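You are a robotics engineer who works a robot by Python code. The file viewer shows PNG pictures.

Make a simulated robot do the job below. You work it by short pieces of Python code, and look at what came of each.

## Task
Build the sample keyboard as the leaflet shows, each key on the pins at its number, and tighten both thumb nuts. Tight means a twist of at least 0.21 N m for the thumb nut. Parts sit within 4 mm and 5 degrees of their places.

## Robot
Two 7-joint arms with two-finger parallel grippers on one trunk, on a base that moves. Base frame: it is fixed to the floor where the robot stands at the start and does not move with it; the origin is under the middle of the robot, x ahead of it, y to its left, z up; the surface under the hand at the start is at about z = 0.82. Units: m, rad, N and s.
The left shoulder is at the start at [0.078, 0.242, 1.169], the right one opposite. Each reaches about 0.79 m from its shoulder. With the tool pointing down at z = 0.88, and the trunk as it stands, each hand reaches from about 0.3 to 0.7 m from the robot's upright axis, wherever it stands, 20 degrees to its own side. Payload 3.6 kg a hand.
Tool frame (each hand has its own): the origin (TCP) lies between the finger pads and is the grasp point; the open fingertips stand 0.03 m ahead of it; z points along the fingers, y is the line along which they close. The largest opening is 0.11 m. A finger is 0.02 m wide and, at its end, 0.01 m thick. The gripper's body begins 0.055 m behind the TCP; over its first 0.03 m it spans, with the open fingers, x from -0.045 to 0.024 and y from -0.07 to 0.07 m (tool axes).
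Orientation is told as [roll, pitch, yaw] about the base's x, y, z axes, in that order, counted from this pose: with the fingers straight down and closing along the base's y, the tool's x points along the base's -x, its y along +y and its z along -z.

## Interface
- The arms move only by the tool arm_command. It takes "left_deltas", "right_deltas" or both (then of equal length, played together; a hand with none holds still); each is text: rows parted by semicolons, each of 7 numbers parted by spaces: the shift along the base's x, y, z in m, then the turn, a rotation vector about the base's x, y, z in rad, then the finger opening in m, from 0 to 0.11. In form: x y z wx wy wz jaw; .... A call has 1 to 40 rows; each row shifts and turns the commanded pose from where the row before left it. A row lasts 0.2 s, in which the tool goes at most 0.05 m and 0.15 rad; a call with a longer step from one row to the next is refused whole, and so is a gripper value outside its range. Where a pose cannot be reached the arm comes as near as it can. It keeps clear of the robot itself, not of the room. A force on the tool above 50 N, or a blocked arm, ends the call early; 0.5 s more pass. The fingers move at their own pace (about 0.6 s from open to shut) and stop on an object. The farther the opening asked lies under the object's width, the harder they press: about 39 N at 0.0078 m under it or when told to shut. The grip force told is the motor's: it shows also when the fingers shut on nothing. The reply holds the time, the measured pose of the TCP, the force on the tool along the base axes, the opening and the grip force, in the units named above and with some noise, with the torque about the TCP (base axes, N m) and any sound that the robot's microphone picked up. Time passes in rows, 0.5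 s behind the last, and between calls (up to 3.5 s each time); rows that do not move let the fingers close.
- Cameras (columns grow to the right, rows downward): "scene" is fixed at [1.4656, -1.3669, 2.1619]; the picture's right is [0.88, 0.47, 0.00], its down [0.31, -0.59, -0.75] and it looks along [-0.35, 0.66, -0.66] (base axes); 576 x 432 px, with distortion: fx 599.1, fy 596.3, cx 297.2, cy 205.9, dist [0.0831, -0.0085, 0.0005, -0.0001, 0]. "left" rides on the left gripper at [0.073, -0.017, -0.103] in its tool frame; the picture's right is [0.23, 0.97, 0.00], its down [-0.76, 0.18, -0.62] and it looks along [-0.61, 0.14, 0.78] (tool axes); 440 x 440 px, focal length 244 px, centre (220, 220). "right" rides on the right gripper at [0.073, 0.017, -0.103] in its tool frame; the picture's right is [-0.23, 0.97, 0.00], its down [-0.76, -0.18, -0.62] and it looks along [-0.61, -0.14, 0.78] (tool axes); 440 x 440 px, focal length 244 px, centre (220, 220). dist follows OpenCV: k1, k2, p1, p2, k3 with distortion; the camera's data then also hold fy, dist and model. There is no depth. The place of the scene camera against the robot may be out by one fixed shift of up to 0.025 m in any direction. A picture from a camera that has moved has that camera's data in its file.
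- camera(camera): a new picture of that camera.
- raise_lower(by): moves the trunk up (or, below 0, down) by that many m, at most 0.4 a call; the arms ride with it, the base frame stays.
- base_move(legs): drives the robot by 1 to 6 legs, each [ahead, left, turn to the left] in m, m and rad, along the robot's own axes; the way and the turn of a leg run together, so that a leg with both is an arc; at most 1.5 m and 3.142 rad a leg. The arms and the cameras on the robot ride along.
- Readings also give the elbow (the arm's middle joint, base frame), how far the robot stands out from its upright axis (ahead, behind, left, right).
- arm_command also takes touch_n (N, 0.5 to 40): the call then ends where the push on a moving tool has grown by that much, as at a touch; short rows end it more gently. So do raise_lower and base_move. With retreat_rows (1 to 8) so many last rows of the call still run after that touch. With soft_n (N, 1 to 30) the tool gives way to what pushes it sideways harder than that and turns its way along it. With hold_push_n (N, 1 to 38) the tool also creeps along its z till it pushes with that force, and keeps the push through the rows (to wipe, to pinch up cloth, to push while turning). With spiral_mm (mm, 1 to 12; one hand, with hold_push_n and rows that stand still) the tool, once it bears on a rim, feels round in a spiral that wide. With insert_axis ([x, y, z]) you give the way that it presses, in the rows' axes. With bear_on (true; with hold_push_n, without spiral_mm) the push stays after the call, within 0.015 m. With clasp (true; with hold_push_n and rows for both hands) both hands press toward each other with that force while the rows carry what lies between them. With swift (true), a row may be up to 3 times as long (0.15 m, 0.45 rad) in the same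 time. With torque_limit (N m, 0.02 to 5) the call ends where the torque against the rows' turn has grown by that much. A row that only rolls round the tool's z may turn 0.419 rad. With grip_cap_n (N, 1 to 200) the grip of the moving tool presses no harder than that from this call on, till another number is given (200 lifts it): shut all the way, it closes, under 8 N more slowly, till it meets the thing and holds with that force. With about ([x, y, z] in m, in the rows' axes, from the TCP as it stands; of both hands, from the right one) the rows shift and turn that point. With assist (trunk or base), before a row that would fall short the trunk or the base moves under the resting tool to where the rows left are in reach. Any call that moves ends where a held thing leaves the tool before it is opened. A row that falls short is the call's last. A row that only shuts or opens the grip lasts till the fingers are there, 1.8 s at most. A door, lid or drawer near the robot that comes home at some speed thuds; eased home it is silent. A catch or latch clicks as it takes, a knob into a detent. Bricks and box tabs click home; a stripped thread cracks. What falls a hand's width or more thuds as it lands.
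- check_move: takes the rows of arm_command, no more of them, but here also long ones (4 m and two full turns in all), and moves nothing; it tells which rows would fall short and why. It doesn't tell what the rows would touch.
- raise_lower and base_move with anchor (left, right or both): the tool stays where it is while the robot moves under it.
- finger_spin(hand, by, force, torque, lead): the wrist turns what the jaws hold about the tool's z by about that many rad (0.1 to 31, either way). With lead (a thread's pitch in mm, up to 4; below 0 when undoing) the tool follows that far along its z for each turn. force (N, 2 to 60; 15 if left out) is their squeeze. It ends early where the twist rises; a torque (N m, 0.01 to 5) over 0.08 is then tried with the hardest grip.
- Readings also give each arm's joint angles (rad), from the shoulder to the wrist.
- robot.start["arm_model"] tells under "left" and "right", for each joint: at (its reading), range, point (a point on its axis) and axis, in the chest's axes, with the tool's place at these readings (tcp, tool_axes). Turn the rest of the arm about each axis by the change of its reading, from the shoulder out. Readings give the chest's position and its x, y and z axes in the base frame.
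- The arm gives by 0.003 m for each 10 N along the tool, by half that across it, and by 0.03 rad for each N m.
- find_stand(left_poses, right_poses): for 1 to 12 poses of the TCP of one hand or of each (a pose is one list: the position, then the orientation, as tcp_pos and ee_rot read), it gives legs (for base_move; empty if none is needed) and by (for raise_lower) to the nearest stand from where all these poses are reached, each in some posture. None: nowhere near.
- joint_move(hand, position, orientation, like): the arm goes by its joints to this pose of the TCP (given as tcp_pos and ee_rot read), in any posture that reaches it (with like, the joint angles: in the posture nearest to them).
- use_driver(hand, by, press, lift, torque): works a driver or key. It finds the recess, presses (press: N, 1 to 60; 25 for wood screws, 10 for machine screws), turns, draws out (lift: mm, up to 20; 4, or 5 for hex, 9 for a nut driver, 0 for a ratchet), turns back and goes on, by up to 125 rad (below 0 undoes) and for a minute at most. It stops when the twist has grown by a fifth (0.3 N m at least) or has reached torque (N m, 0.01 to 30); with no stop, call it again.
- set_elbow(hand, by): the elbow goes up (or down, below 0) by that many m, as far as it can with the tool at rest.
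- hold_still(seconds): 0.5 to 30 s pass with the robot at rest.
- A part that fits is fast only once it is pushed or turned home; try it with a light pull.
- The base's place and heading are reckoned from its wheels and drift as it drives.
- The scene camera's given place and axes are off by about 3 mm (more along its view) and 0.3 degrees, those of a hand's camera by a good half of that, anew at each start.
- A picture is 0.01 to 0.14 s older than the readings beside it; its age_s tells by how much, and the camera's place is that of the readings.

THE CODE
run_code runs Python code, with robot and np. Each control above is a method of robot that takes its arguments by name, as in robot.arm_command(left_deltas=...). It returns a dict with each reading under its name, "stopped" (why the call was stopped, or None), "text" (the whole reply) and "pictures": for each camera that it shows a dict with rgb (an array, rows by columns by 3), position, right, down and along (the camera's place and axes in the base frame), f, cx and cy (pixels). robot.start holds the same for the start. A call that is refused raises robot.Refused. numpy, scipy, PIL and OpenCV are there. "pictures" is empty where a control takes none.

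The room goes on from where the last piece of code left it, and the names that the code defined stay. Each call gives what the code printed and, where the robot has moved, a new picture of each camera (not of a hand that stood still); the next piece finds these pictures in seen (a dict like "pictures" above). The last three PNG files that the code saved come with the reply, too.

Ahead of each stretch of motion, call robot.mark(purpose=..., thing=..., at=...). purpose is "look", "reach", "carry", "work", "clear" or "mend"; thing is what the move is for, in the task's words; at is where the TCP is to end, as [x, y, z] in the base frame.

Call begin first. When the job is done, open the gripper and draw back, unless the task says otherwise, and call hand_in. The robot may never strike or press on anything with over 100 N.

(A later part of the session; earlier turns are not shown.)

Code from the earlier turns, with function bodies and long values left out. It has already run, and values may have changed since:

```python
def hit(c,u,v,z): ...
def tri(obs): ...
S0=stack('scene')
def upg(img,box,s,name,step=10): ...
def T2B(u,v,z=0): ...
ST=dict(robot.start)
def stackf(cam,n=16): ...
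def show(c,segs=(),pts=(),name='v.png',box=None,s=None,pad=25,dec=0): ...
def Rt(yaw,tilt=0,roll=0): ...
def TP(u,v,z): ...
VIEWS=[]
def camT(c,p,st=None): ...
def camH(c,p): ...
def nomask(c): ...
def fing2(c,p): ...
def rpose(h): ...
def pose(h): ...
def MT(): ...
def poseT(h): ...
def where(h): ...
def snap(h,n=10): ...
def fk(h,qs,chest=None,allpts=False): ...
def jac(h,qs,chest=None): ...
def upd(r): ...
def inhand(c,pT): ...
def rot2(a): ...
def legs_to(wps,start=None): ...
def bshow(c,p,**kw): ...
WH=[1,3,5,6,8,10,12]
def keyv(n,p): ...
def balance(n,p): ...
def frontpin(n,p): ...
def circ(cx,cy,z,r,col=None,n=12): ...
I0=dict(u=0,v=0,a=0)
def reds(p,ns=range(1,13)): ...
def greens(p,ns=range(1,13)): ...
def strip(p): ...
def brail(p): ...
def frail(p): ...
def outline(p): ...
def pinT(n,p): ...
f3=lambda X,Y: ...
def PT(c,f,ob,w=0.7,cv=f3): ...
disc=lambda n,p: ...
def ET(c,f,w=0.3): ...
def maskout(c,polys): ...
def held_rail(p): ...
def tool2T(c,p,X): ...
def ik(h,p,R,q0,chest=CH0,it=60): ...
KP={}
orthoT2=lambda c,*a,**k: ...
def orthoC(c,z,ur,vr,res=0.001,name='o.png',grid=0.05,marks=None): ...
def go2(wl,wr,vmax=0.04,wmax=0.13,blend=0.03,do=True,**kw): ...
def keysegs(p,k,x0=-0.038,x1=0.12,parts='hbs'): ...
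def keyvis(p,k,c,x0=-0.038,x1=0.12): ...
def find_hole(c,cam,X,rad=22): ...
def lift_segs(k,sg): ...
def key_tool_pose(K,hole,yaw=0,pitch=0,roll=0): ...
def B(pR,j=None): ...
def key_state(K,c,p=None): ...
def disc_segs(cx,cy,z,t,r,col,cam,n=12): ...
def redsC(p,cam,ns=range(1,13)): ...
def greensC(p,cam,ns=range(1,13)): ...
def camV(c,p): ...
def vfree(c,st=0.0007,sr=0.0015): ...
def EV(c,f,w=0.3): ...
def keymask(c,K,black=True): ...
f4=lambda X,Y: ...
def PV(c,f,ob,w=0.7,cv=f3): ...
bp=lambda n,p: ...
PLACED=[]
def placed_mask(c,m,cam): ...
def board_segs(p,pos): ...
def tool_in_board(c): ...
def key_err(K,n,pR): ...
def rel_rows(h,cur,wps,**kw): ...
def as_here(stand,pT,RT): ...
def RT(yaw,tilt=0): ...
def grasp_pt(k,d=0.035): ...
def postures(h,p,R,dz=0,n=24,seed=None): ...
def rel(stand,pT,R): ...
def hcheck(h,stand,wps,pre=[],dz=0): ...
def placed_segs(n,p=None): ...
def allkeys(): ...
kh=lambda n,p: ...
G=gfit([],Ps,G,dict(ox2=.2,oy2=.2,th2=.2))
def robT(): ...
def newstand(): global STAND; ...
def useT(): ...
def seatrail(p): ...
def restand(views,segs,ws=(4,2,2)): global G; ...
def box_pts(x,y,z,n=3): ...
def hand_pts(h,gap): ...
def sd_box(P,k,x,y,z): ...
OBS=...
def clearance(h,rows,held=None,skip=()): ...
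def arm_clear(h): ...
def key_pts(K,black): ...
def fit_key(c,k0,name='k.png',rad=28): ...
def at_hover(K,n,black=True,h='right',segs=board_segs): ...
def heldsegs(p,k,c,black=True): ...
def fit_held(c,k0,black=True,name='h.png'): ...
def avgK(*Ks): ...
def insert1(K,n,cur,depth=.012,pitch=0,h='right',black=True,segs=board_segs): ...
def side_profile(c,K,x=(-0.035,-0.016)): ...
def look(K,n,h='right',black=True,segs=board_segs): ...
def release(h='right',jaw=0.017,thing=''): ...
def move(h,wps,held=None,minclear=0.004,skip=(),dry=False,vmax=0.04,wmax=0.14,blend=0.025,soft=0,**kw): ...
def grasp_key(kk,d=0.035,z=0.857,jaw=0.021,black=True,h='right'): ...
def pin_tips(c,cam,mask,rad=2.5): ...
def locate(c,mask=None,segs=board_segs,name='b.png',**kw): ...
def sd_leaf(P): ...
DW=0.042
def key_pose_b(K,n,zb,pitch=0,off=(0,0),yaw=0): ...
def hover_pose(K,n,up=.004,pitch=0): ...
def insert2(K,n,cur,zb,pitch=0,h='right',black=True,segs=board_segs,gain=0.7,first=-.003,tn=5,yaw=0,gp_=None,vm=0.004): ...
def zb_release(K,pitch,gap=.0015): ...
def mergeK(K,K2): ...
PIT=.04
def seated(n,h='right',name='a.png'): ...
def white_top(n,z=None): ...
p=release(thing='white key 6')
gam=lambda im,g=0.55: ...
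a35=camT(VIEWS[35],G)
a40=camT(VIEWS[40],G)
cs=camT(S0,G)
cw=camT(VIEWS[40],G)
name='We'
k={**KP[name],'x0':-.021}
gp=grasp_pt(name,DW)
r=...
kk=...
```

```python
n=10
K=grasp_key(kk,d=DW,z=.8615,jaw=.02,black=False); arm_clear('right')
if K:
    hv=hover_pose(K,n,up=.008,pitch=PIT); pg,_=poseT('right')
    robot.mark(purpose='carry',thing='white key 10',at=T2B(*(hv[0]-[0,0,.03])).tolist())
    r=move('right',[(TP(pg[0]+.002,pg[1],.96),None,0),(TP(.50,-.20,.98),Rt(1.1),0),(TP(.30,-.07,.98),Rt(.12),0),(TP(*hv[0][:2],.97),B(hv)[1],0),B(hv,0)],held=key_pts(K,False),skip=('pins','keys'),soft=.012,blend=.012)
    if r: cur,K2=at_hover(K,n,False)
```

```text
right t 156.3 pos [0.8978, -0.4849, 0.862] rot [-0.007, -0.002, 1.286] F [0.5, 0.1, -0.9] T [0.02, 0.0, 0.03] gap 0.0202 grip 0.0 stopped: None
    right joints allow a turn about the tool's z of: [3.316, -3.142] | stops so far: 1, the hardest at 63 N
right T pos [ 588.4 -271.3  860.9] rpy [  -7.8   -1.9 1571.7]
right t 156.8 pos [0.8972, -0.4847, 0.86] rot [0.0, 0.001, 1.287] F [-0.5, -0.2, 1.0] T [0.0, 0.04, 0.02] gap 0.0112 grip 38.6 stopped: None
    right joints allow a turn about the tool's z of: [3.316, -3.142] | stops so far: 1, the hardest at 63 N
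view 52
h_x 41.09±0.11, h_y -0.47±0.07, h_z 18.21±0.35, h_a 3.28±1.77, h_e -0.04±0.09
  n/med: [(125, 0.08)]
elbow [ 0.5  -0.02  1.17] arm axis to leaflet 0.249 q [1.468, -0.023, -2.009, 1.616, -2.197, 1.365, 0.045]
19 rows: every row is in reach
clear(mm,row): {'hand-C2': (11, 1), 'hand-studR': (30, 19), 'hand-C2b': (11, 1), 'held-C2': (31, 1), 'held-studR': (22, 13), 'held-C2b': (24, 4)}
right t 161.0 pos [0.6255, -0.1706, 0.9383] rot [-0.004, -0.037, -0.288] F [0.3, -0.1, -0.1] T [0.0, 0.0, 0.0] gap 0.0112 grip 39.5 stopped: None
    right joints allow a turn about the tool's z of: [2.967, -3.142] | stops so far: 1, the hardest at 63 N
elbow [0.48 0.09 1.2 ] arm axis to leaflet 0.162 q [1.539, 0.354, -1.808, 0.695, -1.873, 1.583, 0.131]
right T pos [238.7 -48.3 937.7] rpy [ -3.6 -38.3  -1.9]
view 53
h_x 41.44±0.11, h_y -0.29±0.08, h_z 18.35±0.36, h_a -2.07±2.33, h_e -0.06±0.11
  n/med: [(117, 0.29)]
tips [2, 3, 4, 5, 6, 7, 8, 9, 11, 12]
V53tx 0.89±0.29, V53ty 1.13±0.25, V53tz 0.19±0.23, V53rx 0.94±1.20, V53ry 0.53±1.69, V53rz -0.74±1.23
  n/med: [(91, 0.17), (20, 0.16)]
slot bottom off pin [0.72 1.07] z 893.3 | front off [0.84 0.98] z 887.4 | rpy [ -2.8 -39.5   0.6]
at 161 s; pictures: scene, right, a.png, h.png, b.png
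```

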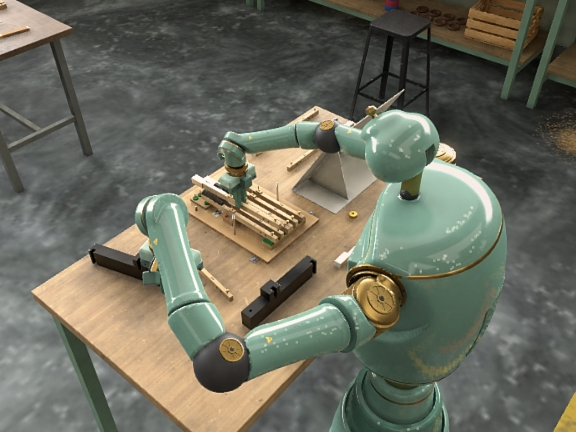

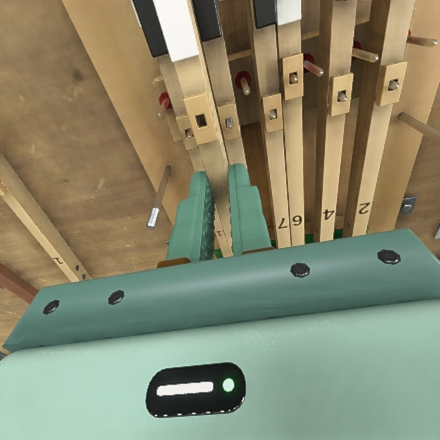

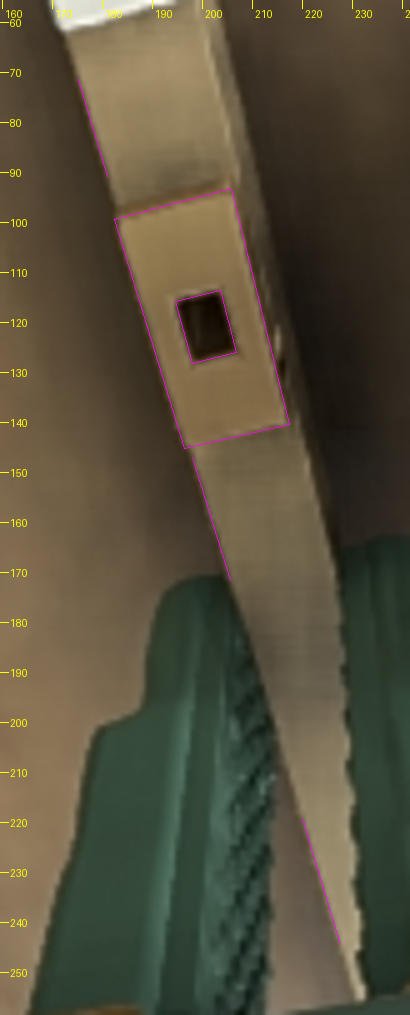

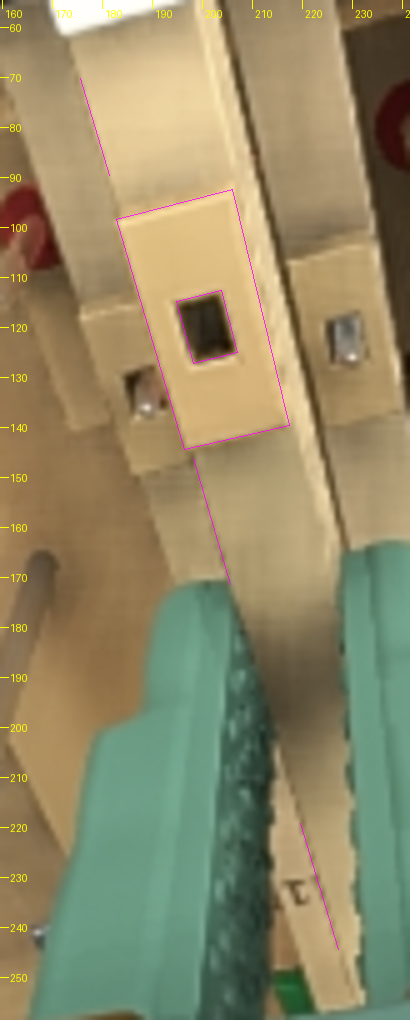

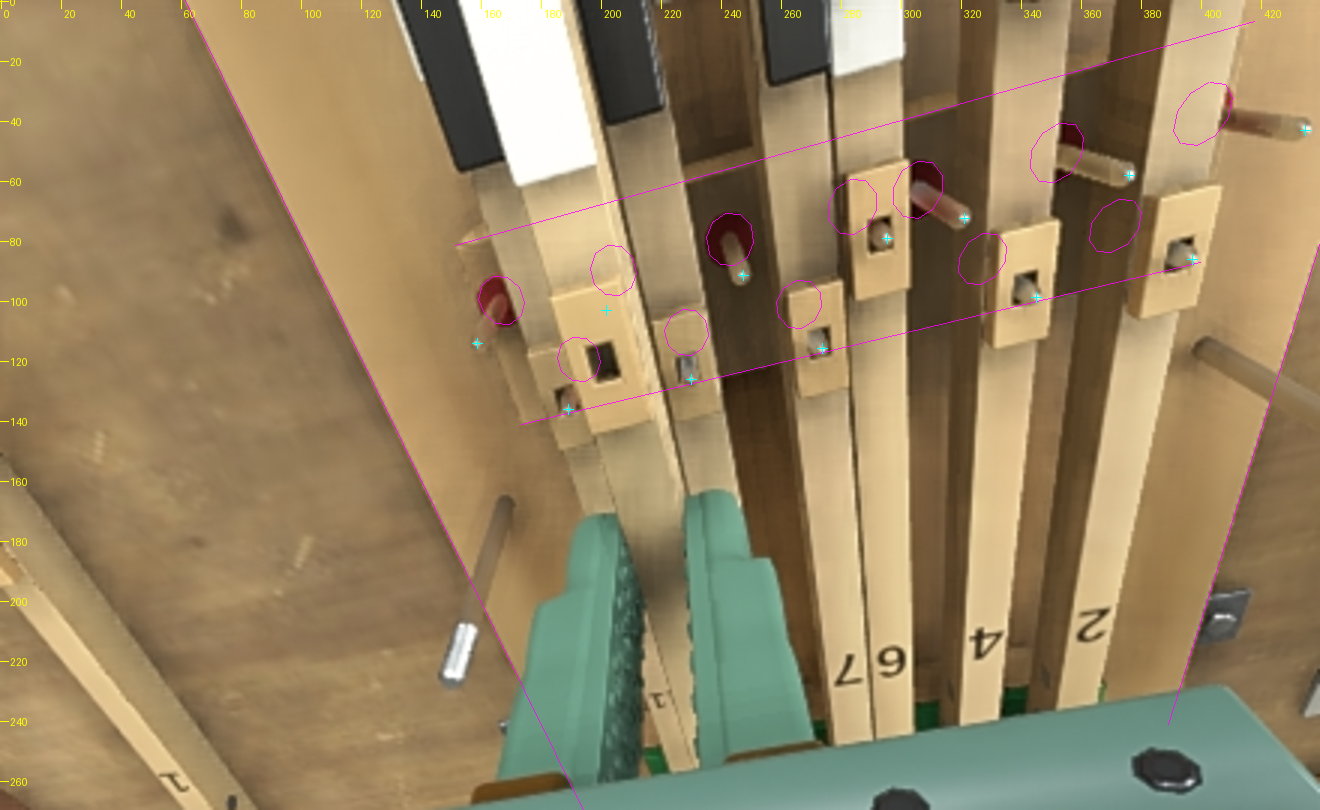

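```python
K=mergeK(K,K2); key_err(K,n,cur)
r,cur=insert2(K,n,cur,.876,PIT,black=False,gain=0.6,gp_=0.8,first=0,tn=6)
```

```text
slot bottom off pin [0.49 1.19] z 893.2 | front off [0.61 1.04] z 887.3 | rpy [ -2.8 -39.5   1. ]
right t 162.8 pos [0.6255, -0.1706, 0.9222] rot [-0.005, -0.036, -0.287] F [-1.0, -0.5, 0.0] T [-0.04, -0.01, 0.0] gap 0.0112 grip 38.7 stopped: None
    right joints allow a turn about the tool's z of: [2.967, -3.142] | stops so far: 1, the hardest at 63 N
view 54
tips [2, 3, 4, 5, 6, 7, 8, 9, 11, 12]
V54tx 2.14±0.26, V54ty 0.54±0.24, V54tz -0.27±0.21, V54rx 0.36±1.24, V54ry -0.68±1.68, V54rz -0.69±1.24
  n/med: [(79, 0.25), (20, 0.15)]
slot bottom off pin [ 1.53 -0.18] z 875.9 | front off [ 1.64 -0.64] z 870.1 | rpy [ -2.7 -38.9   3. ]
force in frame axes [-0.8 -0.8  0. ] torque [-0.04 -0.02  0.  ] fingertip z 890.2
at 163 s; pictures: scene, right, b.png, h.png
```

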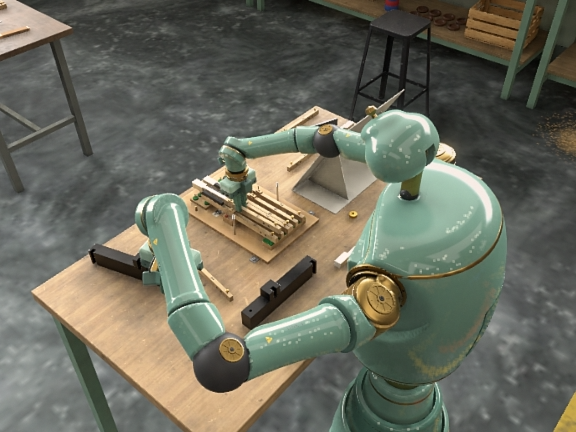

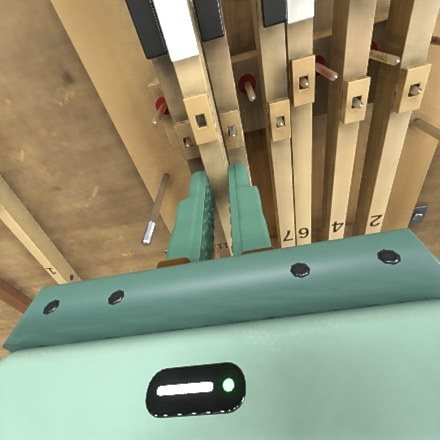

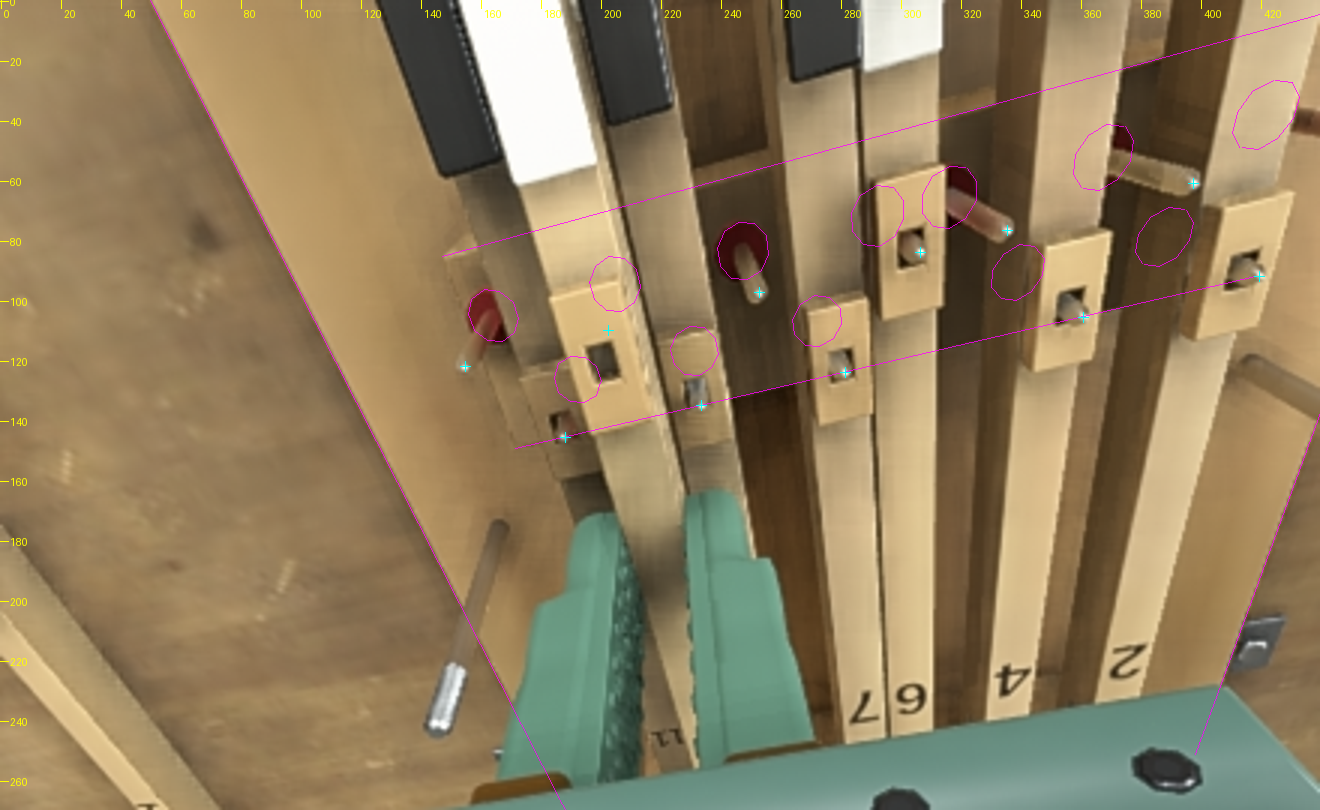

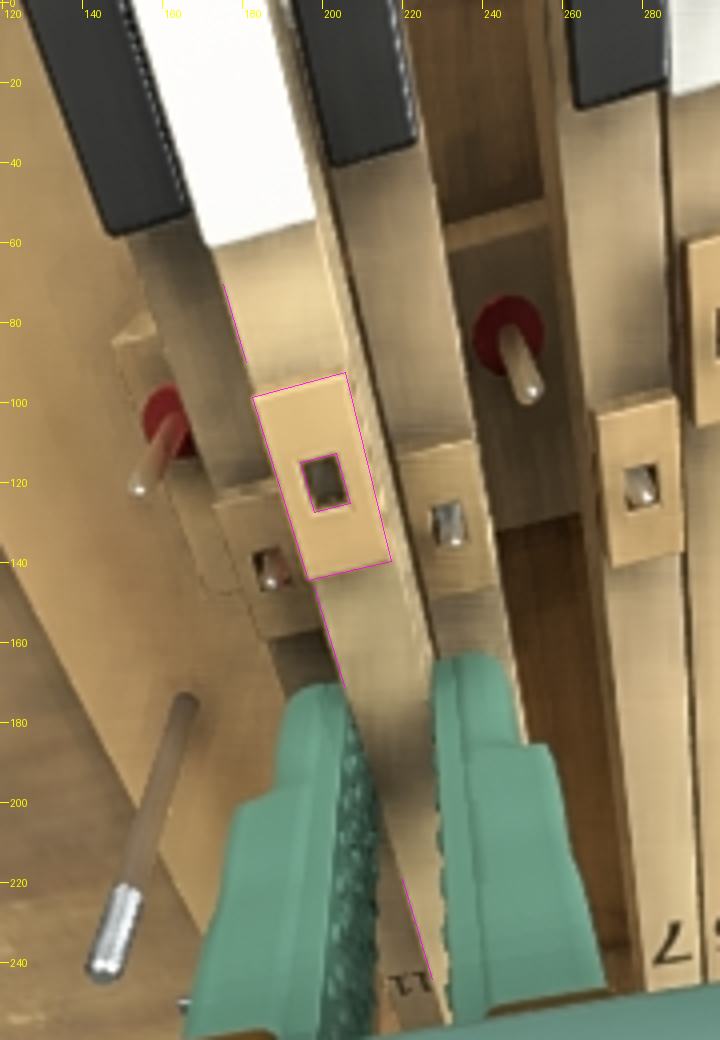

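```python
def finish_white(K,n,cur,h='right',yaw=0,gain=0.6):
    r,cur=insert2(K,n,cur,zb_release(K,PIT),PIT,h=h,black=False,gain=gain,gp_=0.7,first=-.001,tn=4,vm=.003,yaw=yaw)
    c=VIEWS[-1]; cam=nomask(camH(c,G)); K3=fit_held(c,K,False,name=None)
    tip=(cur[0]+cur[1]@[.01,0,.03])[2]; ok=(not r['stopped']) and tip<.8795 and abs(K3['x']-K['x'])<.0012 and abs(ST[h+'_torque'][0])+abs(ST[h+'_torque'][1])<.25
    print('ok to release:',ok); return ok,cur
ok,cur=finish_white(K,n,cur)
if ok: p=release(thing='white key 10'); seated(10)
```

```text
right t 164.1 pos [0.625, -0.1726, 0.9104] rot [-0.004, -0.038, -0.288] F [1.4, 0.3, 0.5] T [0.04, -0.05, -0.05] gap 0.0112 grip 39.0 stopped: None
    right joints allow a turn about the tool's z of: [2.967, -2.967] | stops so far: 1, the hardest at 63 N
view 55
tips [3, 4, 5, 6, 7, 8, 9, 11, 12]
V55tx 0.99±0.24, V55ty 1.77±0.22, V55tz -1.13±0.20, V55rx 0.31±1.26, V55ry -0.12±1.67, V55rz -0.47±1.21
  n/med: [(71, 0.17), (18, 0.13)]
slot bottom off pin [ 0.68 -0.94] z 864.4 | front off [ 0.79 -1.06] z 858.4 | rpy [ -2.7 -39.5   0.8]
force in frame axes [1.3 0.7 0.5] torque [ 0.05 -0.04 -0.05] fingertip z 878.7
h_x 41.36±0.11, h_y -0.43±0.07, h_z 18.51±0.35, h_a 3.23±1.78, h_e 0.07±0.09
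  n/med: [(119, 0.09)]
ok to release: True
gap 0.0174 F [-0.2, -0.2, -0.3]
view 56
tips [3, 4, 5, 6, 7, 8, 9, 10, 11, 12]
V56tx 2.27±0.23, V56ty 0.48±0.21, V56tz -2.45±0.19, V56rx -0.39±1.22, V56ry 0.42±1.66, V56rz -1.86±1.24
  n/med: [(73, 0.19), (20, 0.18)]
su_ -0.68±0.13, sv_ 0.01±0.11, sz_ 884.07±0.61
  n/med: [(98, 0.52)]
at 165 s; pictures: scene, right, h.png, a.png, s.png
```

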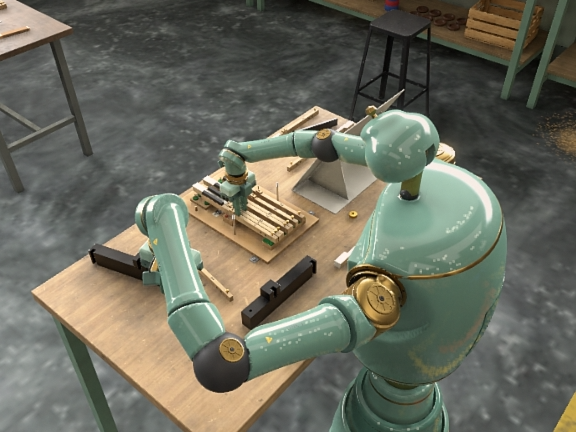

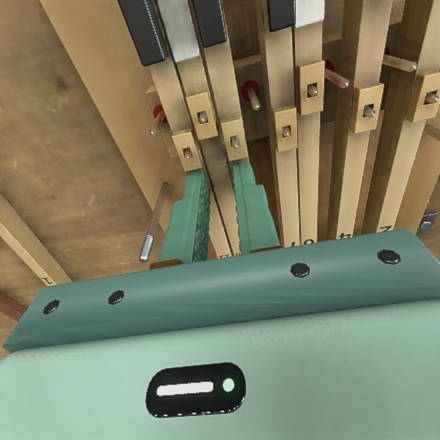

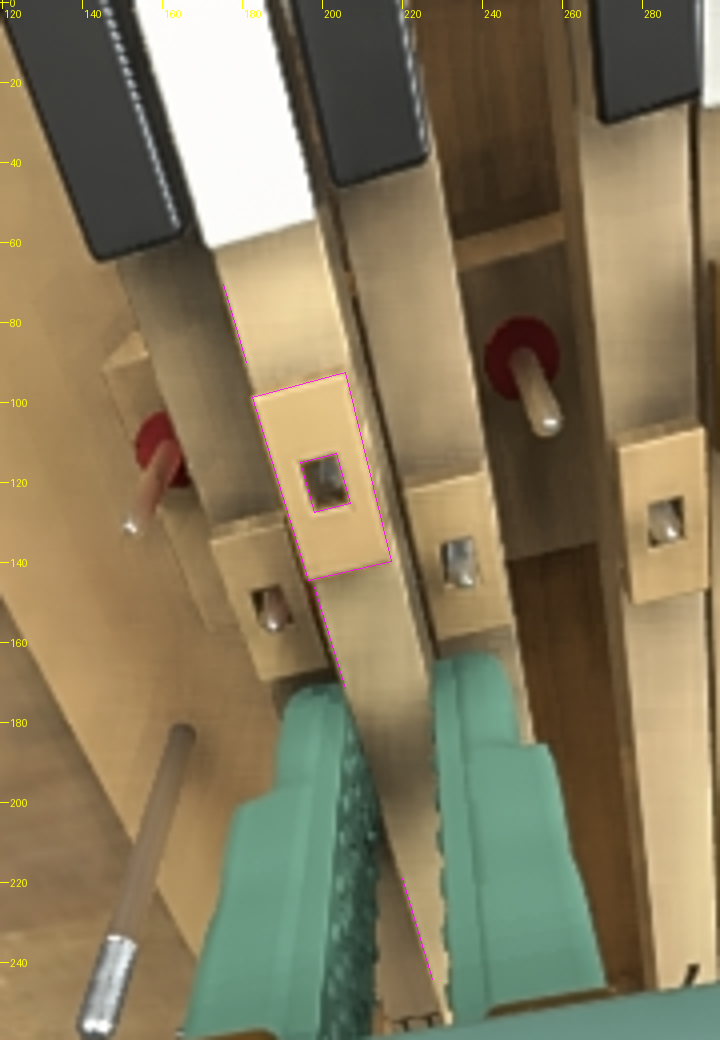

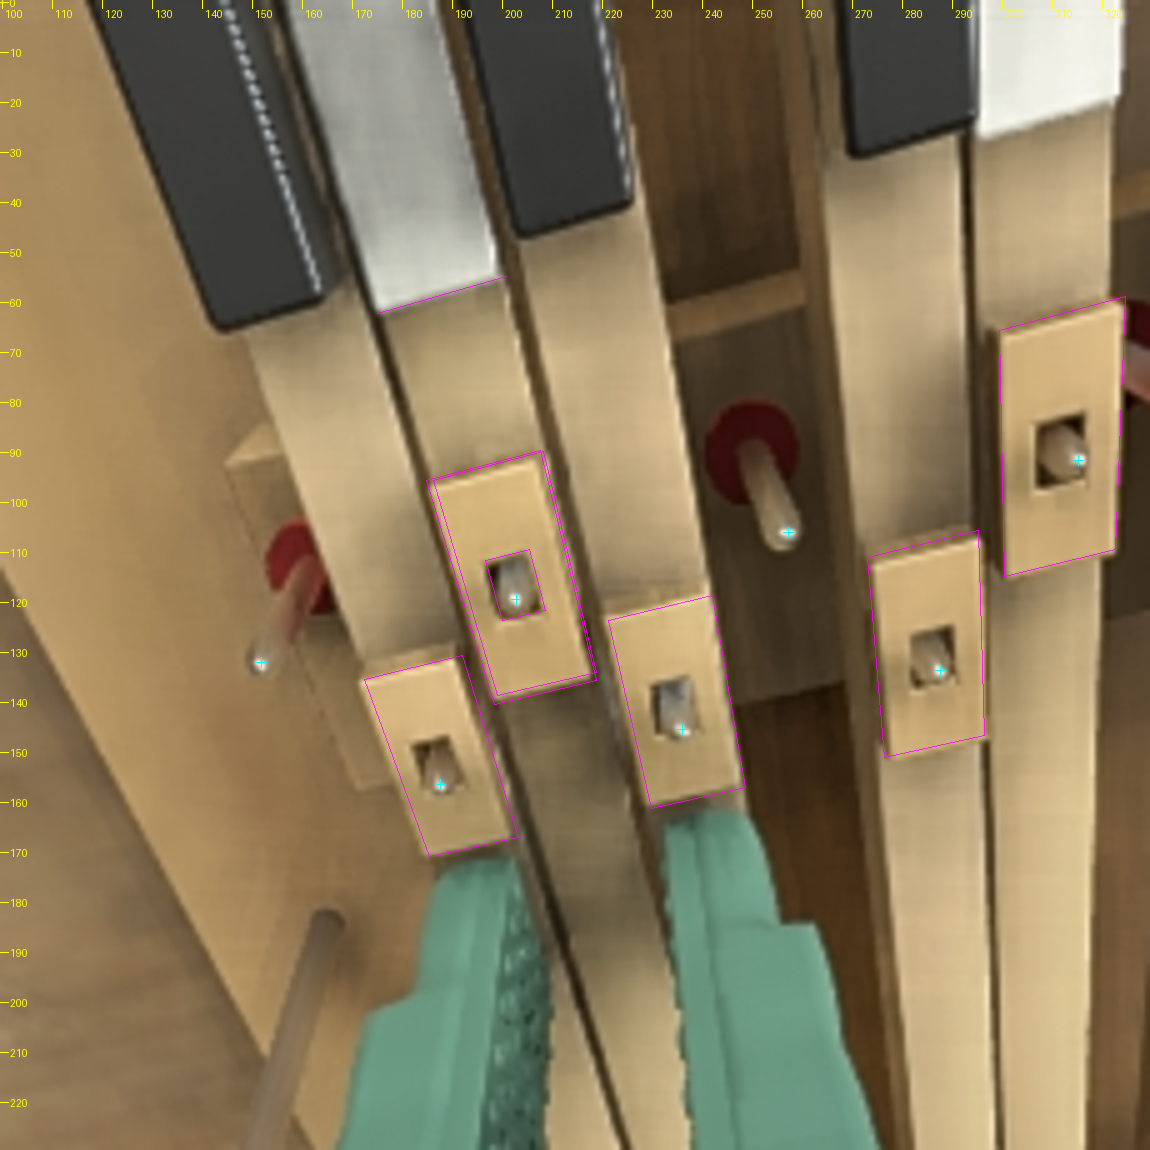

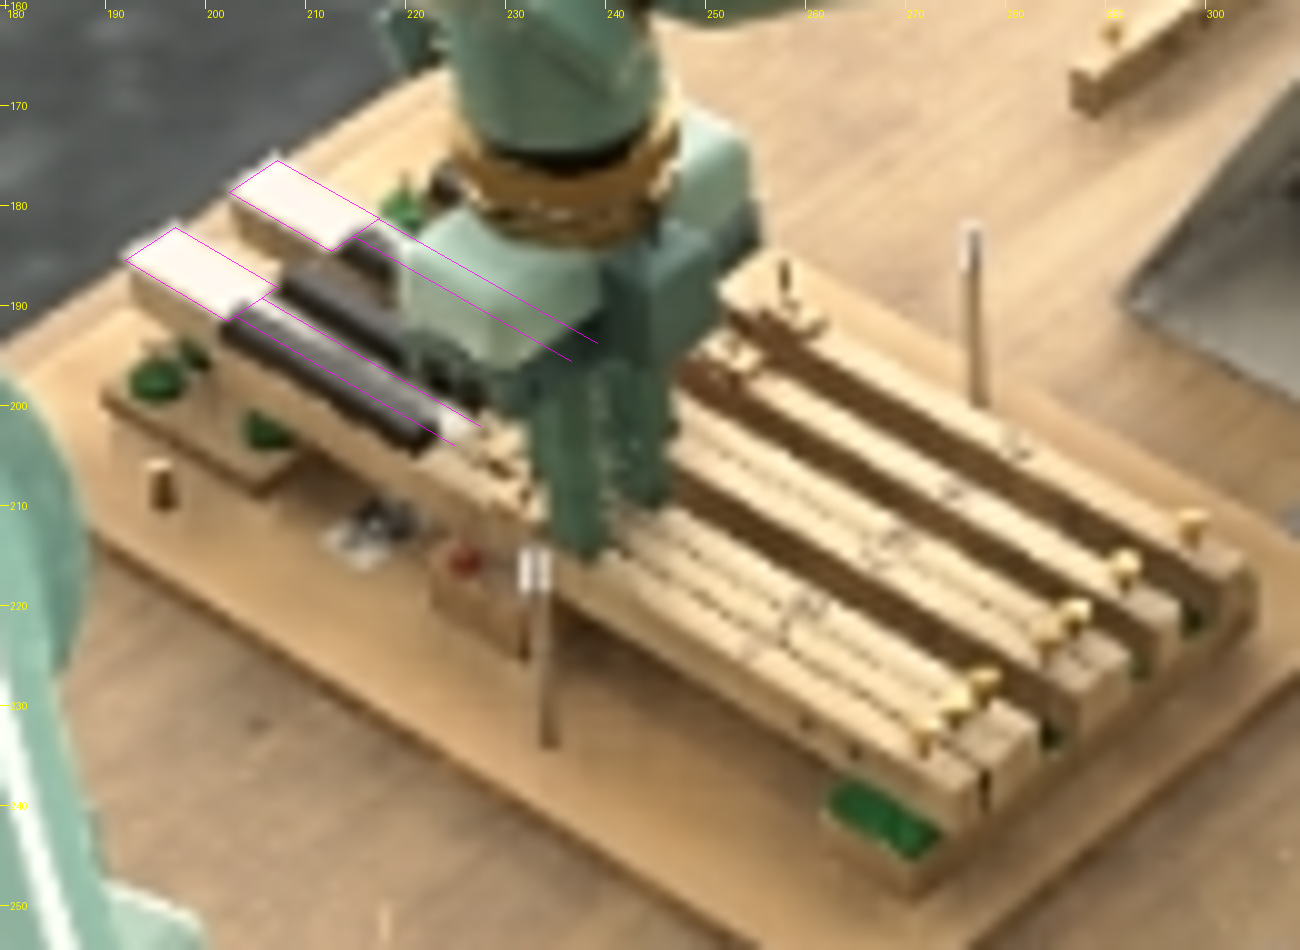

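```python
KP['Wd'].update(u=.591)
name='Wd'; k={**KP[name],'x0':-.021}; gp=grasp_pt(name,DW)
robot.mark(purpose='reach',thing='white key 12',at=TP(gp[0],gp[1],.862).tolist())
r=move('right',[(TP(p[0],p[1],.955),Rt(0),.017),(TP(.40,.0,.97),Rt(.7),.022),(TP(.53,.12,.945),Rt(1.4),.026),(TP(gp[0],gp[1],.91),Rt(k['a']),.026),(TP(gp[0],gp[1],.888),None,.026)],skip=('pins','keys'),blend=.012)
if r: where('right'); c=snap('right'); kk=fit_key(c,k)
```

```text
16 rows: every row is in reach
clear(mm,row): {'hand-studR': (23, 1)}
right t 168.3 pos [1.0391, -0.0188, 0.886] rot [-0.001, 0.002, 1.269] F [0.9, -0.3, 0.4] T [-0.01, -0.02, 0.0] gap 0.0251 grip 0.1 stopped: None
    right joints allow a turn about the tool's z of: [4.014, -2.094] | stops so far: 1, the hardest at 63 N
elbow [0.75 0.4  1.24] arm axis to leaflet 0.189 q [1.573, 1.782, -2.238, 2.335, -2.47, 1.218, -0.918]
right T pos [593.1 215.1 885.8] rpy [  -1.7    0.3 1557. ]
view 57
k_u 591.09±0.12, k_v 177.46±0.20, k_a 1565.87±1.43, dz -0.61±0.78
  n/med: [(126, 0.08)]
key moved by [0.1 4.4] 0.004
at 168 s; pictures: scene, right, k.png
```

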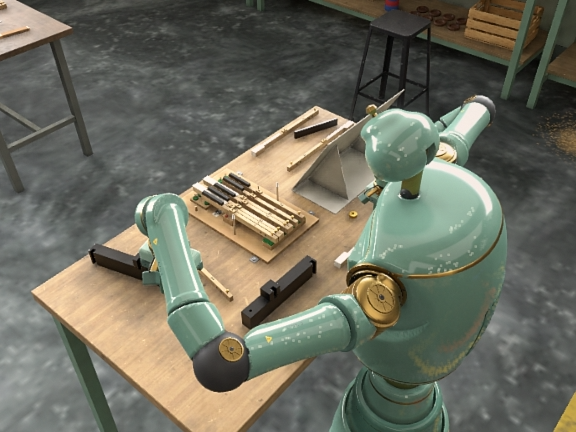

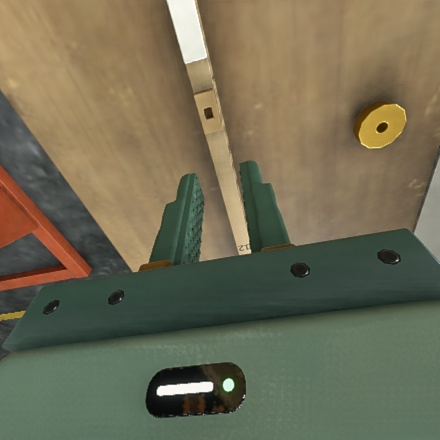

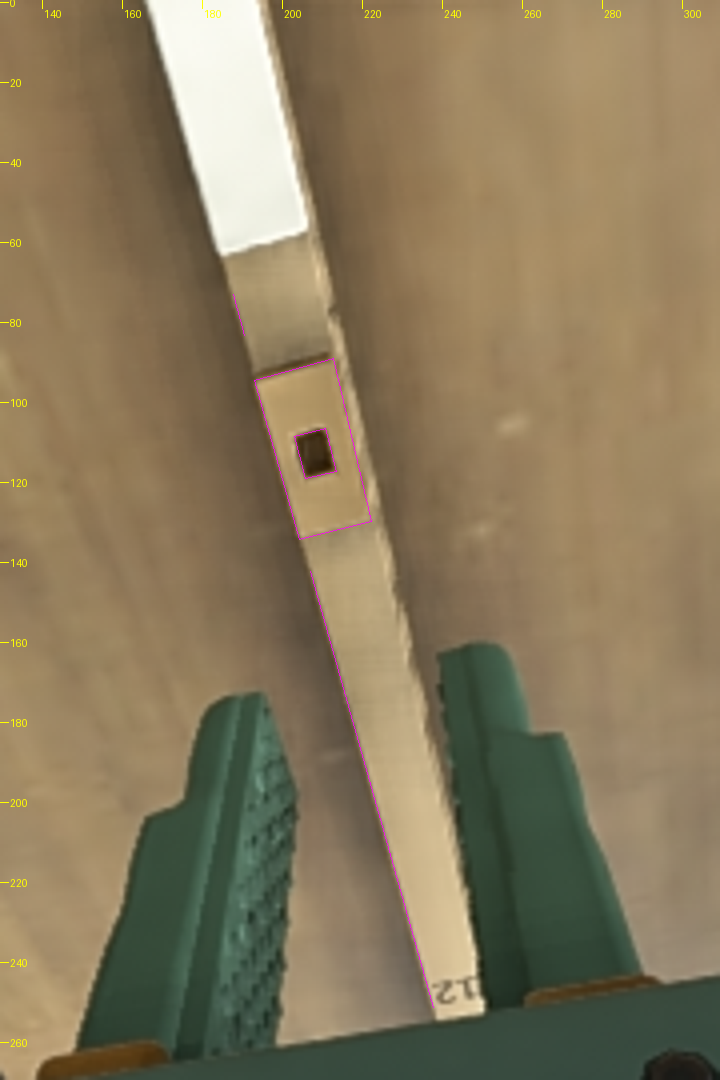

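```python
n=12
K=grasp_key(kk,d=.041,z=.8615,jaw=.021,black=False); arm_clear('right')
if K:
    hv=hover_pose(K,n,up=.008,pitch=PIT); pg,_=poseT('right')
    robot.mark(purpose='carry',thing='white key 12',at=T2B(*(hv[0]-[0,0,.03])).tolist())
    r=move('right',[(TP(pg[0],pg[1],.90),None,0),(TP(.55,.17,.945),None,0),(TP(.48,.03,.98),Rt(1.2),0),(TP(.30,-.06,.98),Rt(.12),0),(TP(*hv[0][:2],.972),B(hv)[1],0),B(hv,0)],held=key_pts(K,False),skip=('pins','keys'),soft=.012,blend=.012,minclear=.001)
    if r: cur,K2=at_hover(K,n,False)
```

```text
right t 169.8 pos [1.0389, -0.0144, 0.8607] rot [0.002, -0.005, 1.28] F [0.1, -0.5, -0.3] T [-0.01, -0.01, -0.02] gap 0.0211 grip 0.0 stopped: None
    right joints allow a turn about the tool's z of: [3.84, -2.269] | stops so far: 1, the hardest at 63 N
right T pos [590.5 218.6 861.7] rpy [   1.4   -5.7 1565.6]
right t 170.3 pos [1.0388, -0.0142, 0.8611] rot [0.002, -0.005, 1.28] F [0.0, -0.4, 0.3] T [-0.03, -0.03, -0.01] gap 0.011 grip 38.9 stopped: None
    right joints allow a turn about the tool's z of: [3.84, -2.269] | stops so far: 1, the hardest at 63 N
view 58
h_x 41.45±0.11, h_y -0.27±0.08, h_z 18.74±0.36, h_a 2.39±1.78, h_e 0.07±0.10
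  n/med: [(119, 0.11)]
elbow [0.73 0.4  1.23] arm axis to leaflet 0.19 q [1.442, 1.71, -2.194, 2.281, -2.489, 1.107, -0.829]
21 rows: every row is in reach
clear(mm,row): {'hand-studR': (9, 20), 'held-C2': (26, 3), 'held-studR': (16, 18)}
right t 175.0 pos [0.6197, -0.2001, 0.9389] rot [-0.001, -0.045, -0.284] F [1.0, 0.3, -0.5] T [0.0, 0.01, -0.02] gap 0.011 grip 38.7 stopped: None
    right joints allow a turn about the tool's z of: [2.967, -3.142] | stops so far: 1, the hardest at 63 N
elbow [0.48 0.06 1.18] arm axis to leaflet 0.176 q [1.461, 0.265, -1.552, 0.595, -2.15, 1.707, 0.079]
right T pos [239.7 -77.5 939.8] rpy [ -0.7 -41.5  -0.1]
view 59
h_x 41.83±0.11, h_y -0.20±0.08, h_z 18.74±0.36, h_a 3.22±1.79, h_e 0.09±0.10
  n/med: [(124, 0.17)]
tips [4, 5, 6, 7, 8, 9, 10, 11]
V59tx 2.23±0.31, V59ty 0.49±0.31, V59tz -1.47±0.29, V59rx 0.75±1.51, V59ry -0.66±1.76, V59rz 0.36±1.49
  n/med: [(46, 0.16), (16, 0.21)]
slot bottom off pin [ 2.88 -1.62] z 893.1 | front off [ 2.98 -2.02] z 887.6 | rpy [ -0.1 -36.4   2.6]
at 175 s; pictures: scene, right, a.png, h.png, b.png
```

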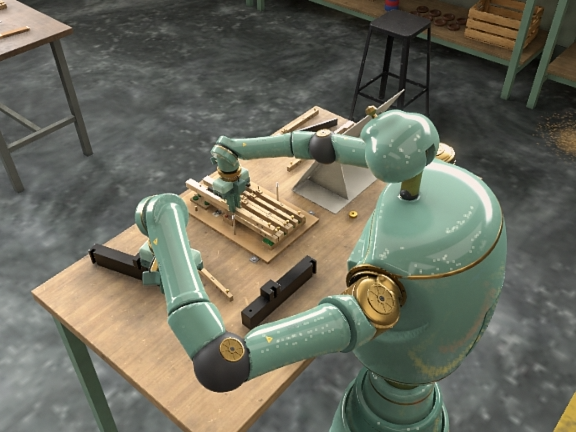

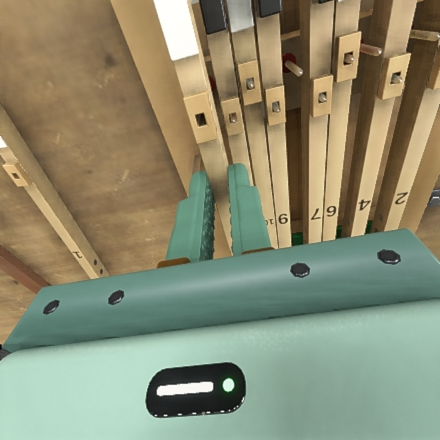

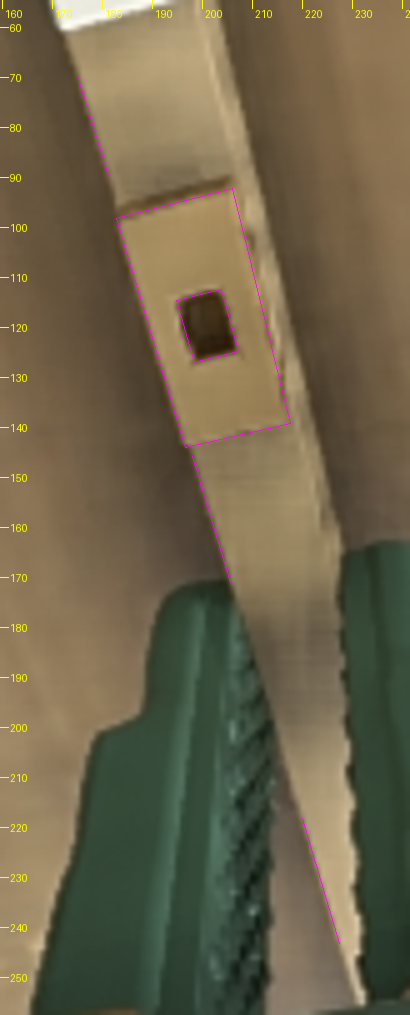

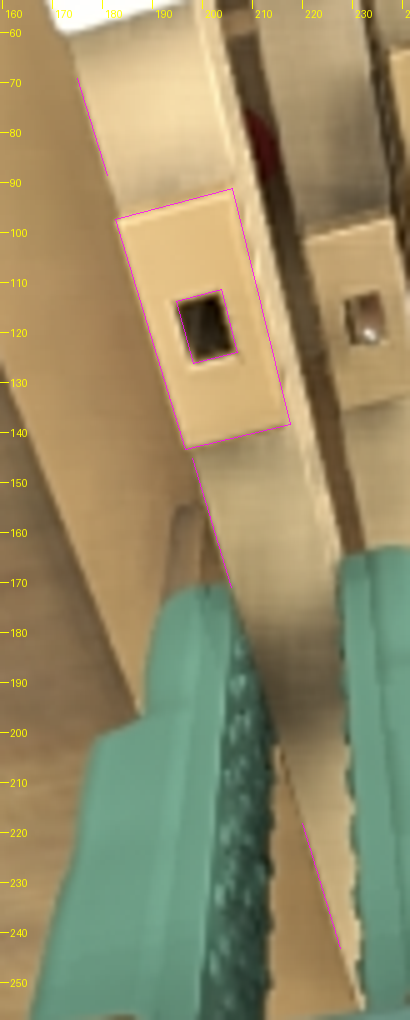

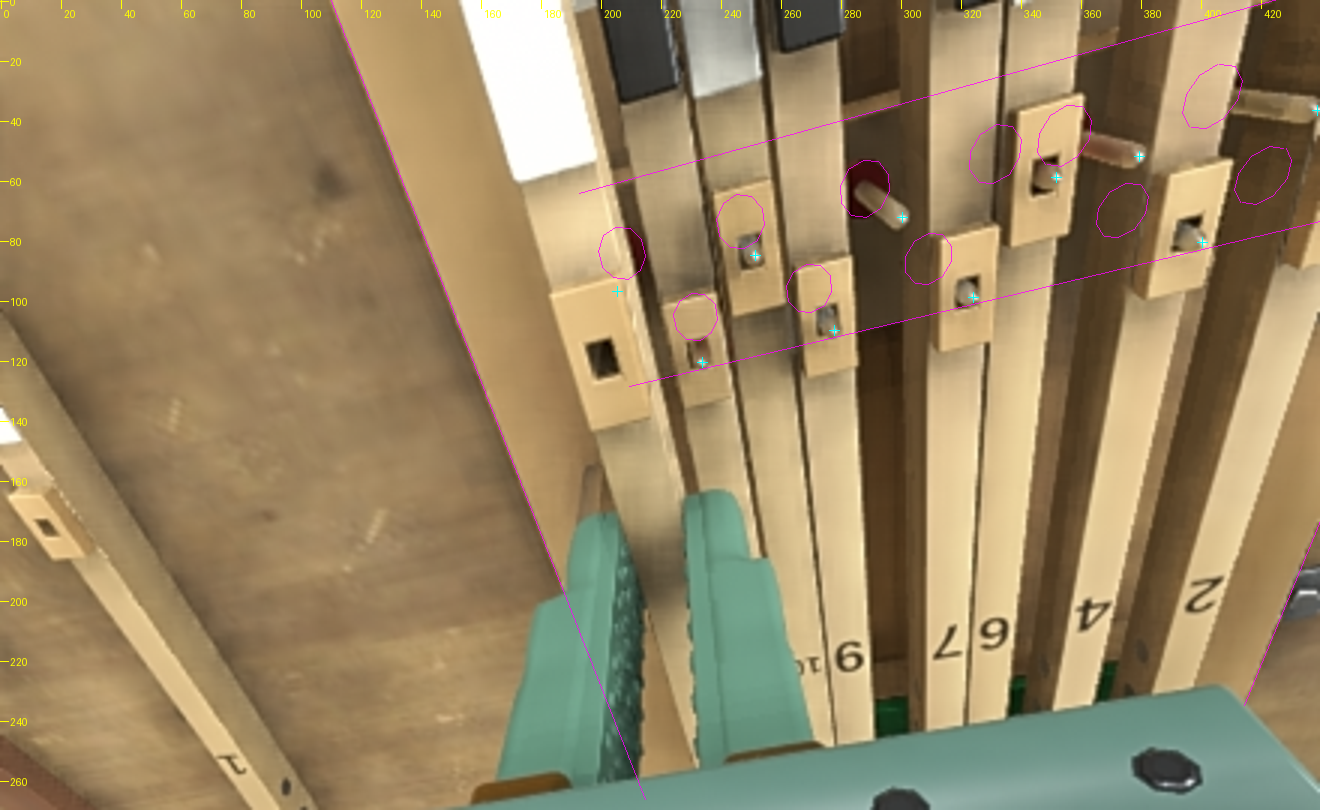

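```python
K=mergeK(K,K2); key_err(K,n,cur)
r,cur=insert2(K,n,cur,.8875,PIT,black=False,gain=0.6,gp_=0.85,first=-.001,tn=4,yaw=.002)
```

```text
slot bottom off pin [ 2.63 -1.58] z 893.1 | front off [ 2.72 -2.08] z 887.6 | rpy [ -0.1 -36.4   3.4]
right t 175.9 pos [0.6181, -0.1968, 0.9334] rot [-0.001, -0.045, -0.284] F [-1.5, -0.3, -0.4] T [0.01, -0.02, 0.0] gap 0.011 grip 38.9 stopped: None
    right joints allow a turn about the tool's z of: [2.967, -3.142] | stops so far: 1, the hardest at 63 N
view 60
tips [4, 5, 6, 7, 8, 9, 10, 11]
V60tx 1.04±0.30, V60ty 0.59±0.29, V60tz 0.07±0.28, V60rx 0.48±1.47, V60ry -0.01±1.77, V60rz -0.88±1.50
  n/med: [(45, 0.14), (16, 0.2)]
slot bottom off pin [1.13 0.74] z 887.9 | front off [1.21 0.21] z 882.2 | rpy [  0.4 -37.7   3.6]
force in frame axes [-1.4 -0.7 -0.4] torque [ 0.02 -0.02  0.  ] fingertip z 902.8
at 176 s; pictures: scene, right, b.png, h.png
```

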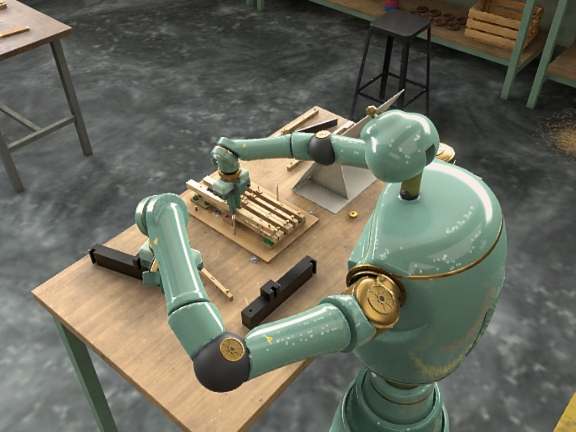

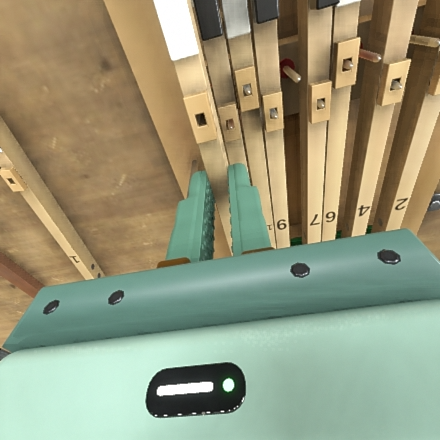

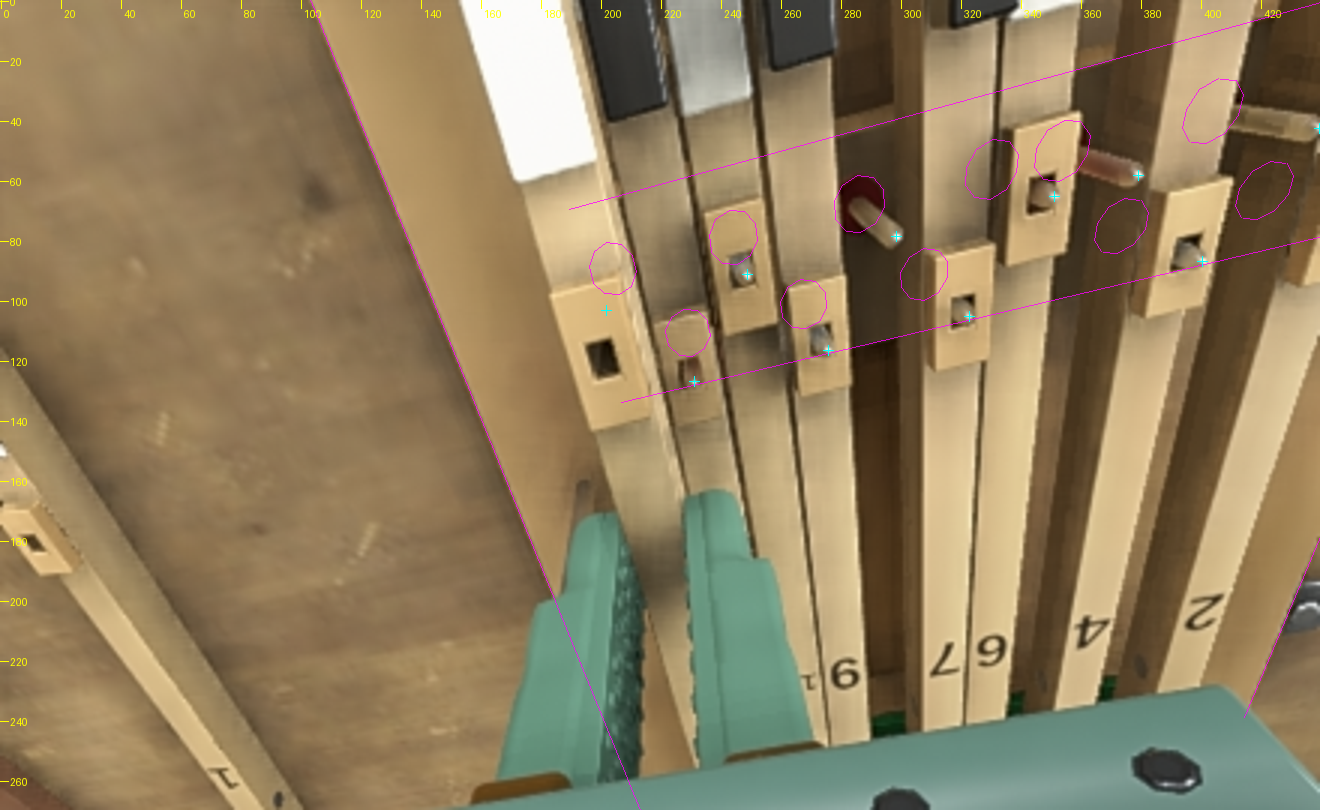

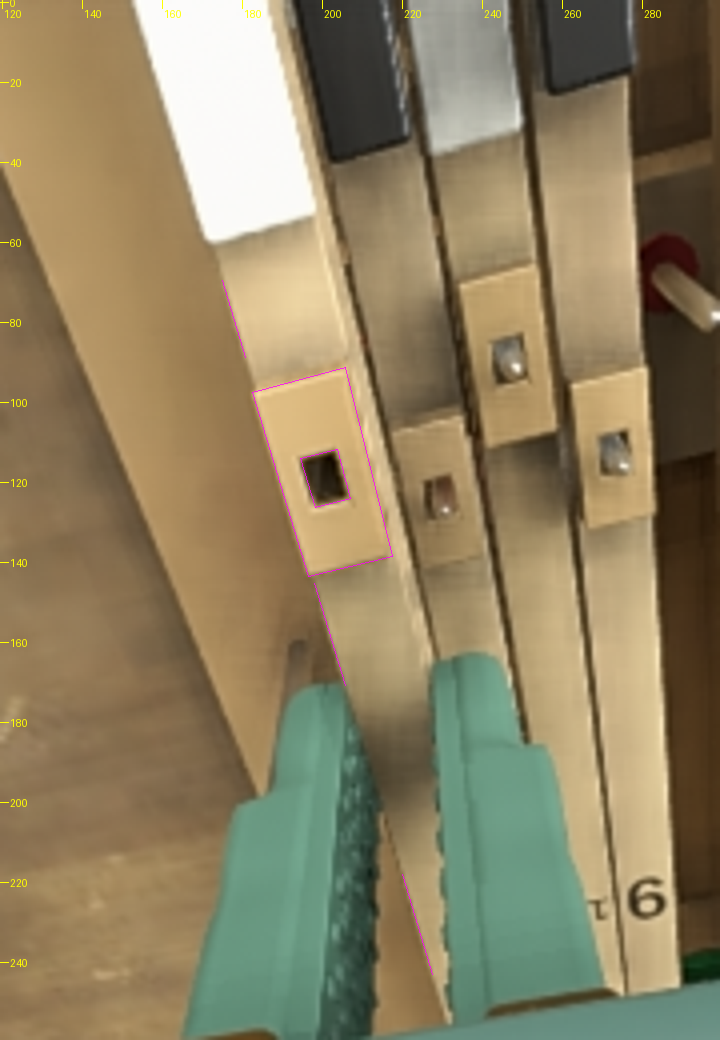

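```python
r,cur=insert2(K,n,cur,.876,PIT,black=False,gain=0.4,gp_=0.65,first=0,tn=6,yaw=.003,vm=.003)
sc=stackf('scene',8); sc['stand']=0; show(camT(sc,G),[s_ for m in PLACED if m in WH for s_ in white_top(m)],name='s.png',box=(180,160,310,255),s=10)
```

```text
right t 177.3 pos [0.6184, -0.198, 0.9219] rot [-0.001, -0.045, -0.284] F [-0.3, -0.7, -1.0] T [0.0, 0.0, -0.02] gap 0.011 grip 39.1 stopped: None
    right joints allow a turn about the tool's z of: [2.967, -2.967] | stops so far: 1, the hardest at 63 N
view 61
tips [4, 5, 6, 7, 8, 9, 10, 11]
V61tx 1.22±0.30, V61ty -0.45±0.32, V61tz -1.36±0.26, V61rx -0.75±1.67, V61ry 0.19±1.88, V61rz -0.58±1.54
  n/med: [(38, 0.13), (16, 0.19)]
slot bottom off pin [1.4  0.06] z 875.4 | front off [ 1.48 -0.45] z 869.9 | rpy [  0.3 -36.4   3.4]
force in frame axes [-0.1 -0.8 -1. ] torque [ 0.    0.   -0.02] fingertip z 890.3
at 177 s; pictures: scene, right, b.png, h.png, s.png
```

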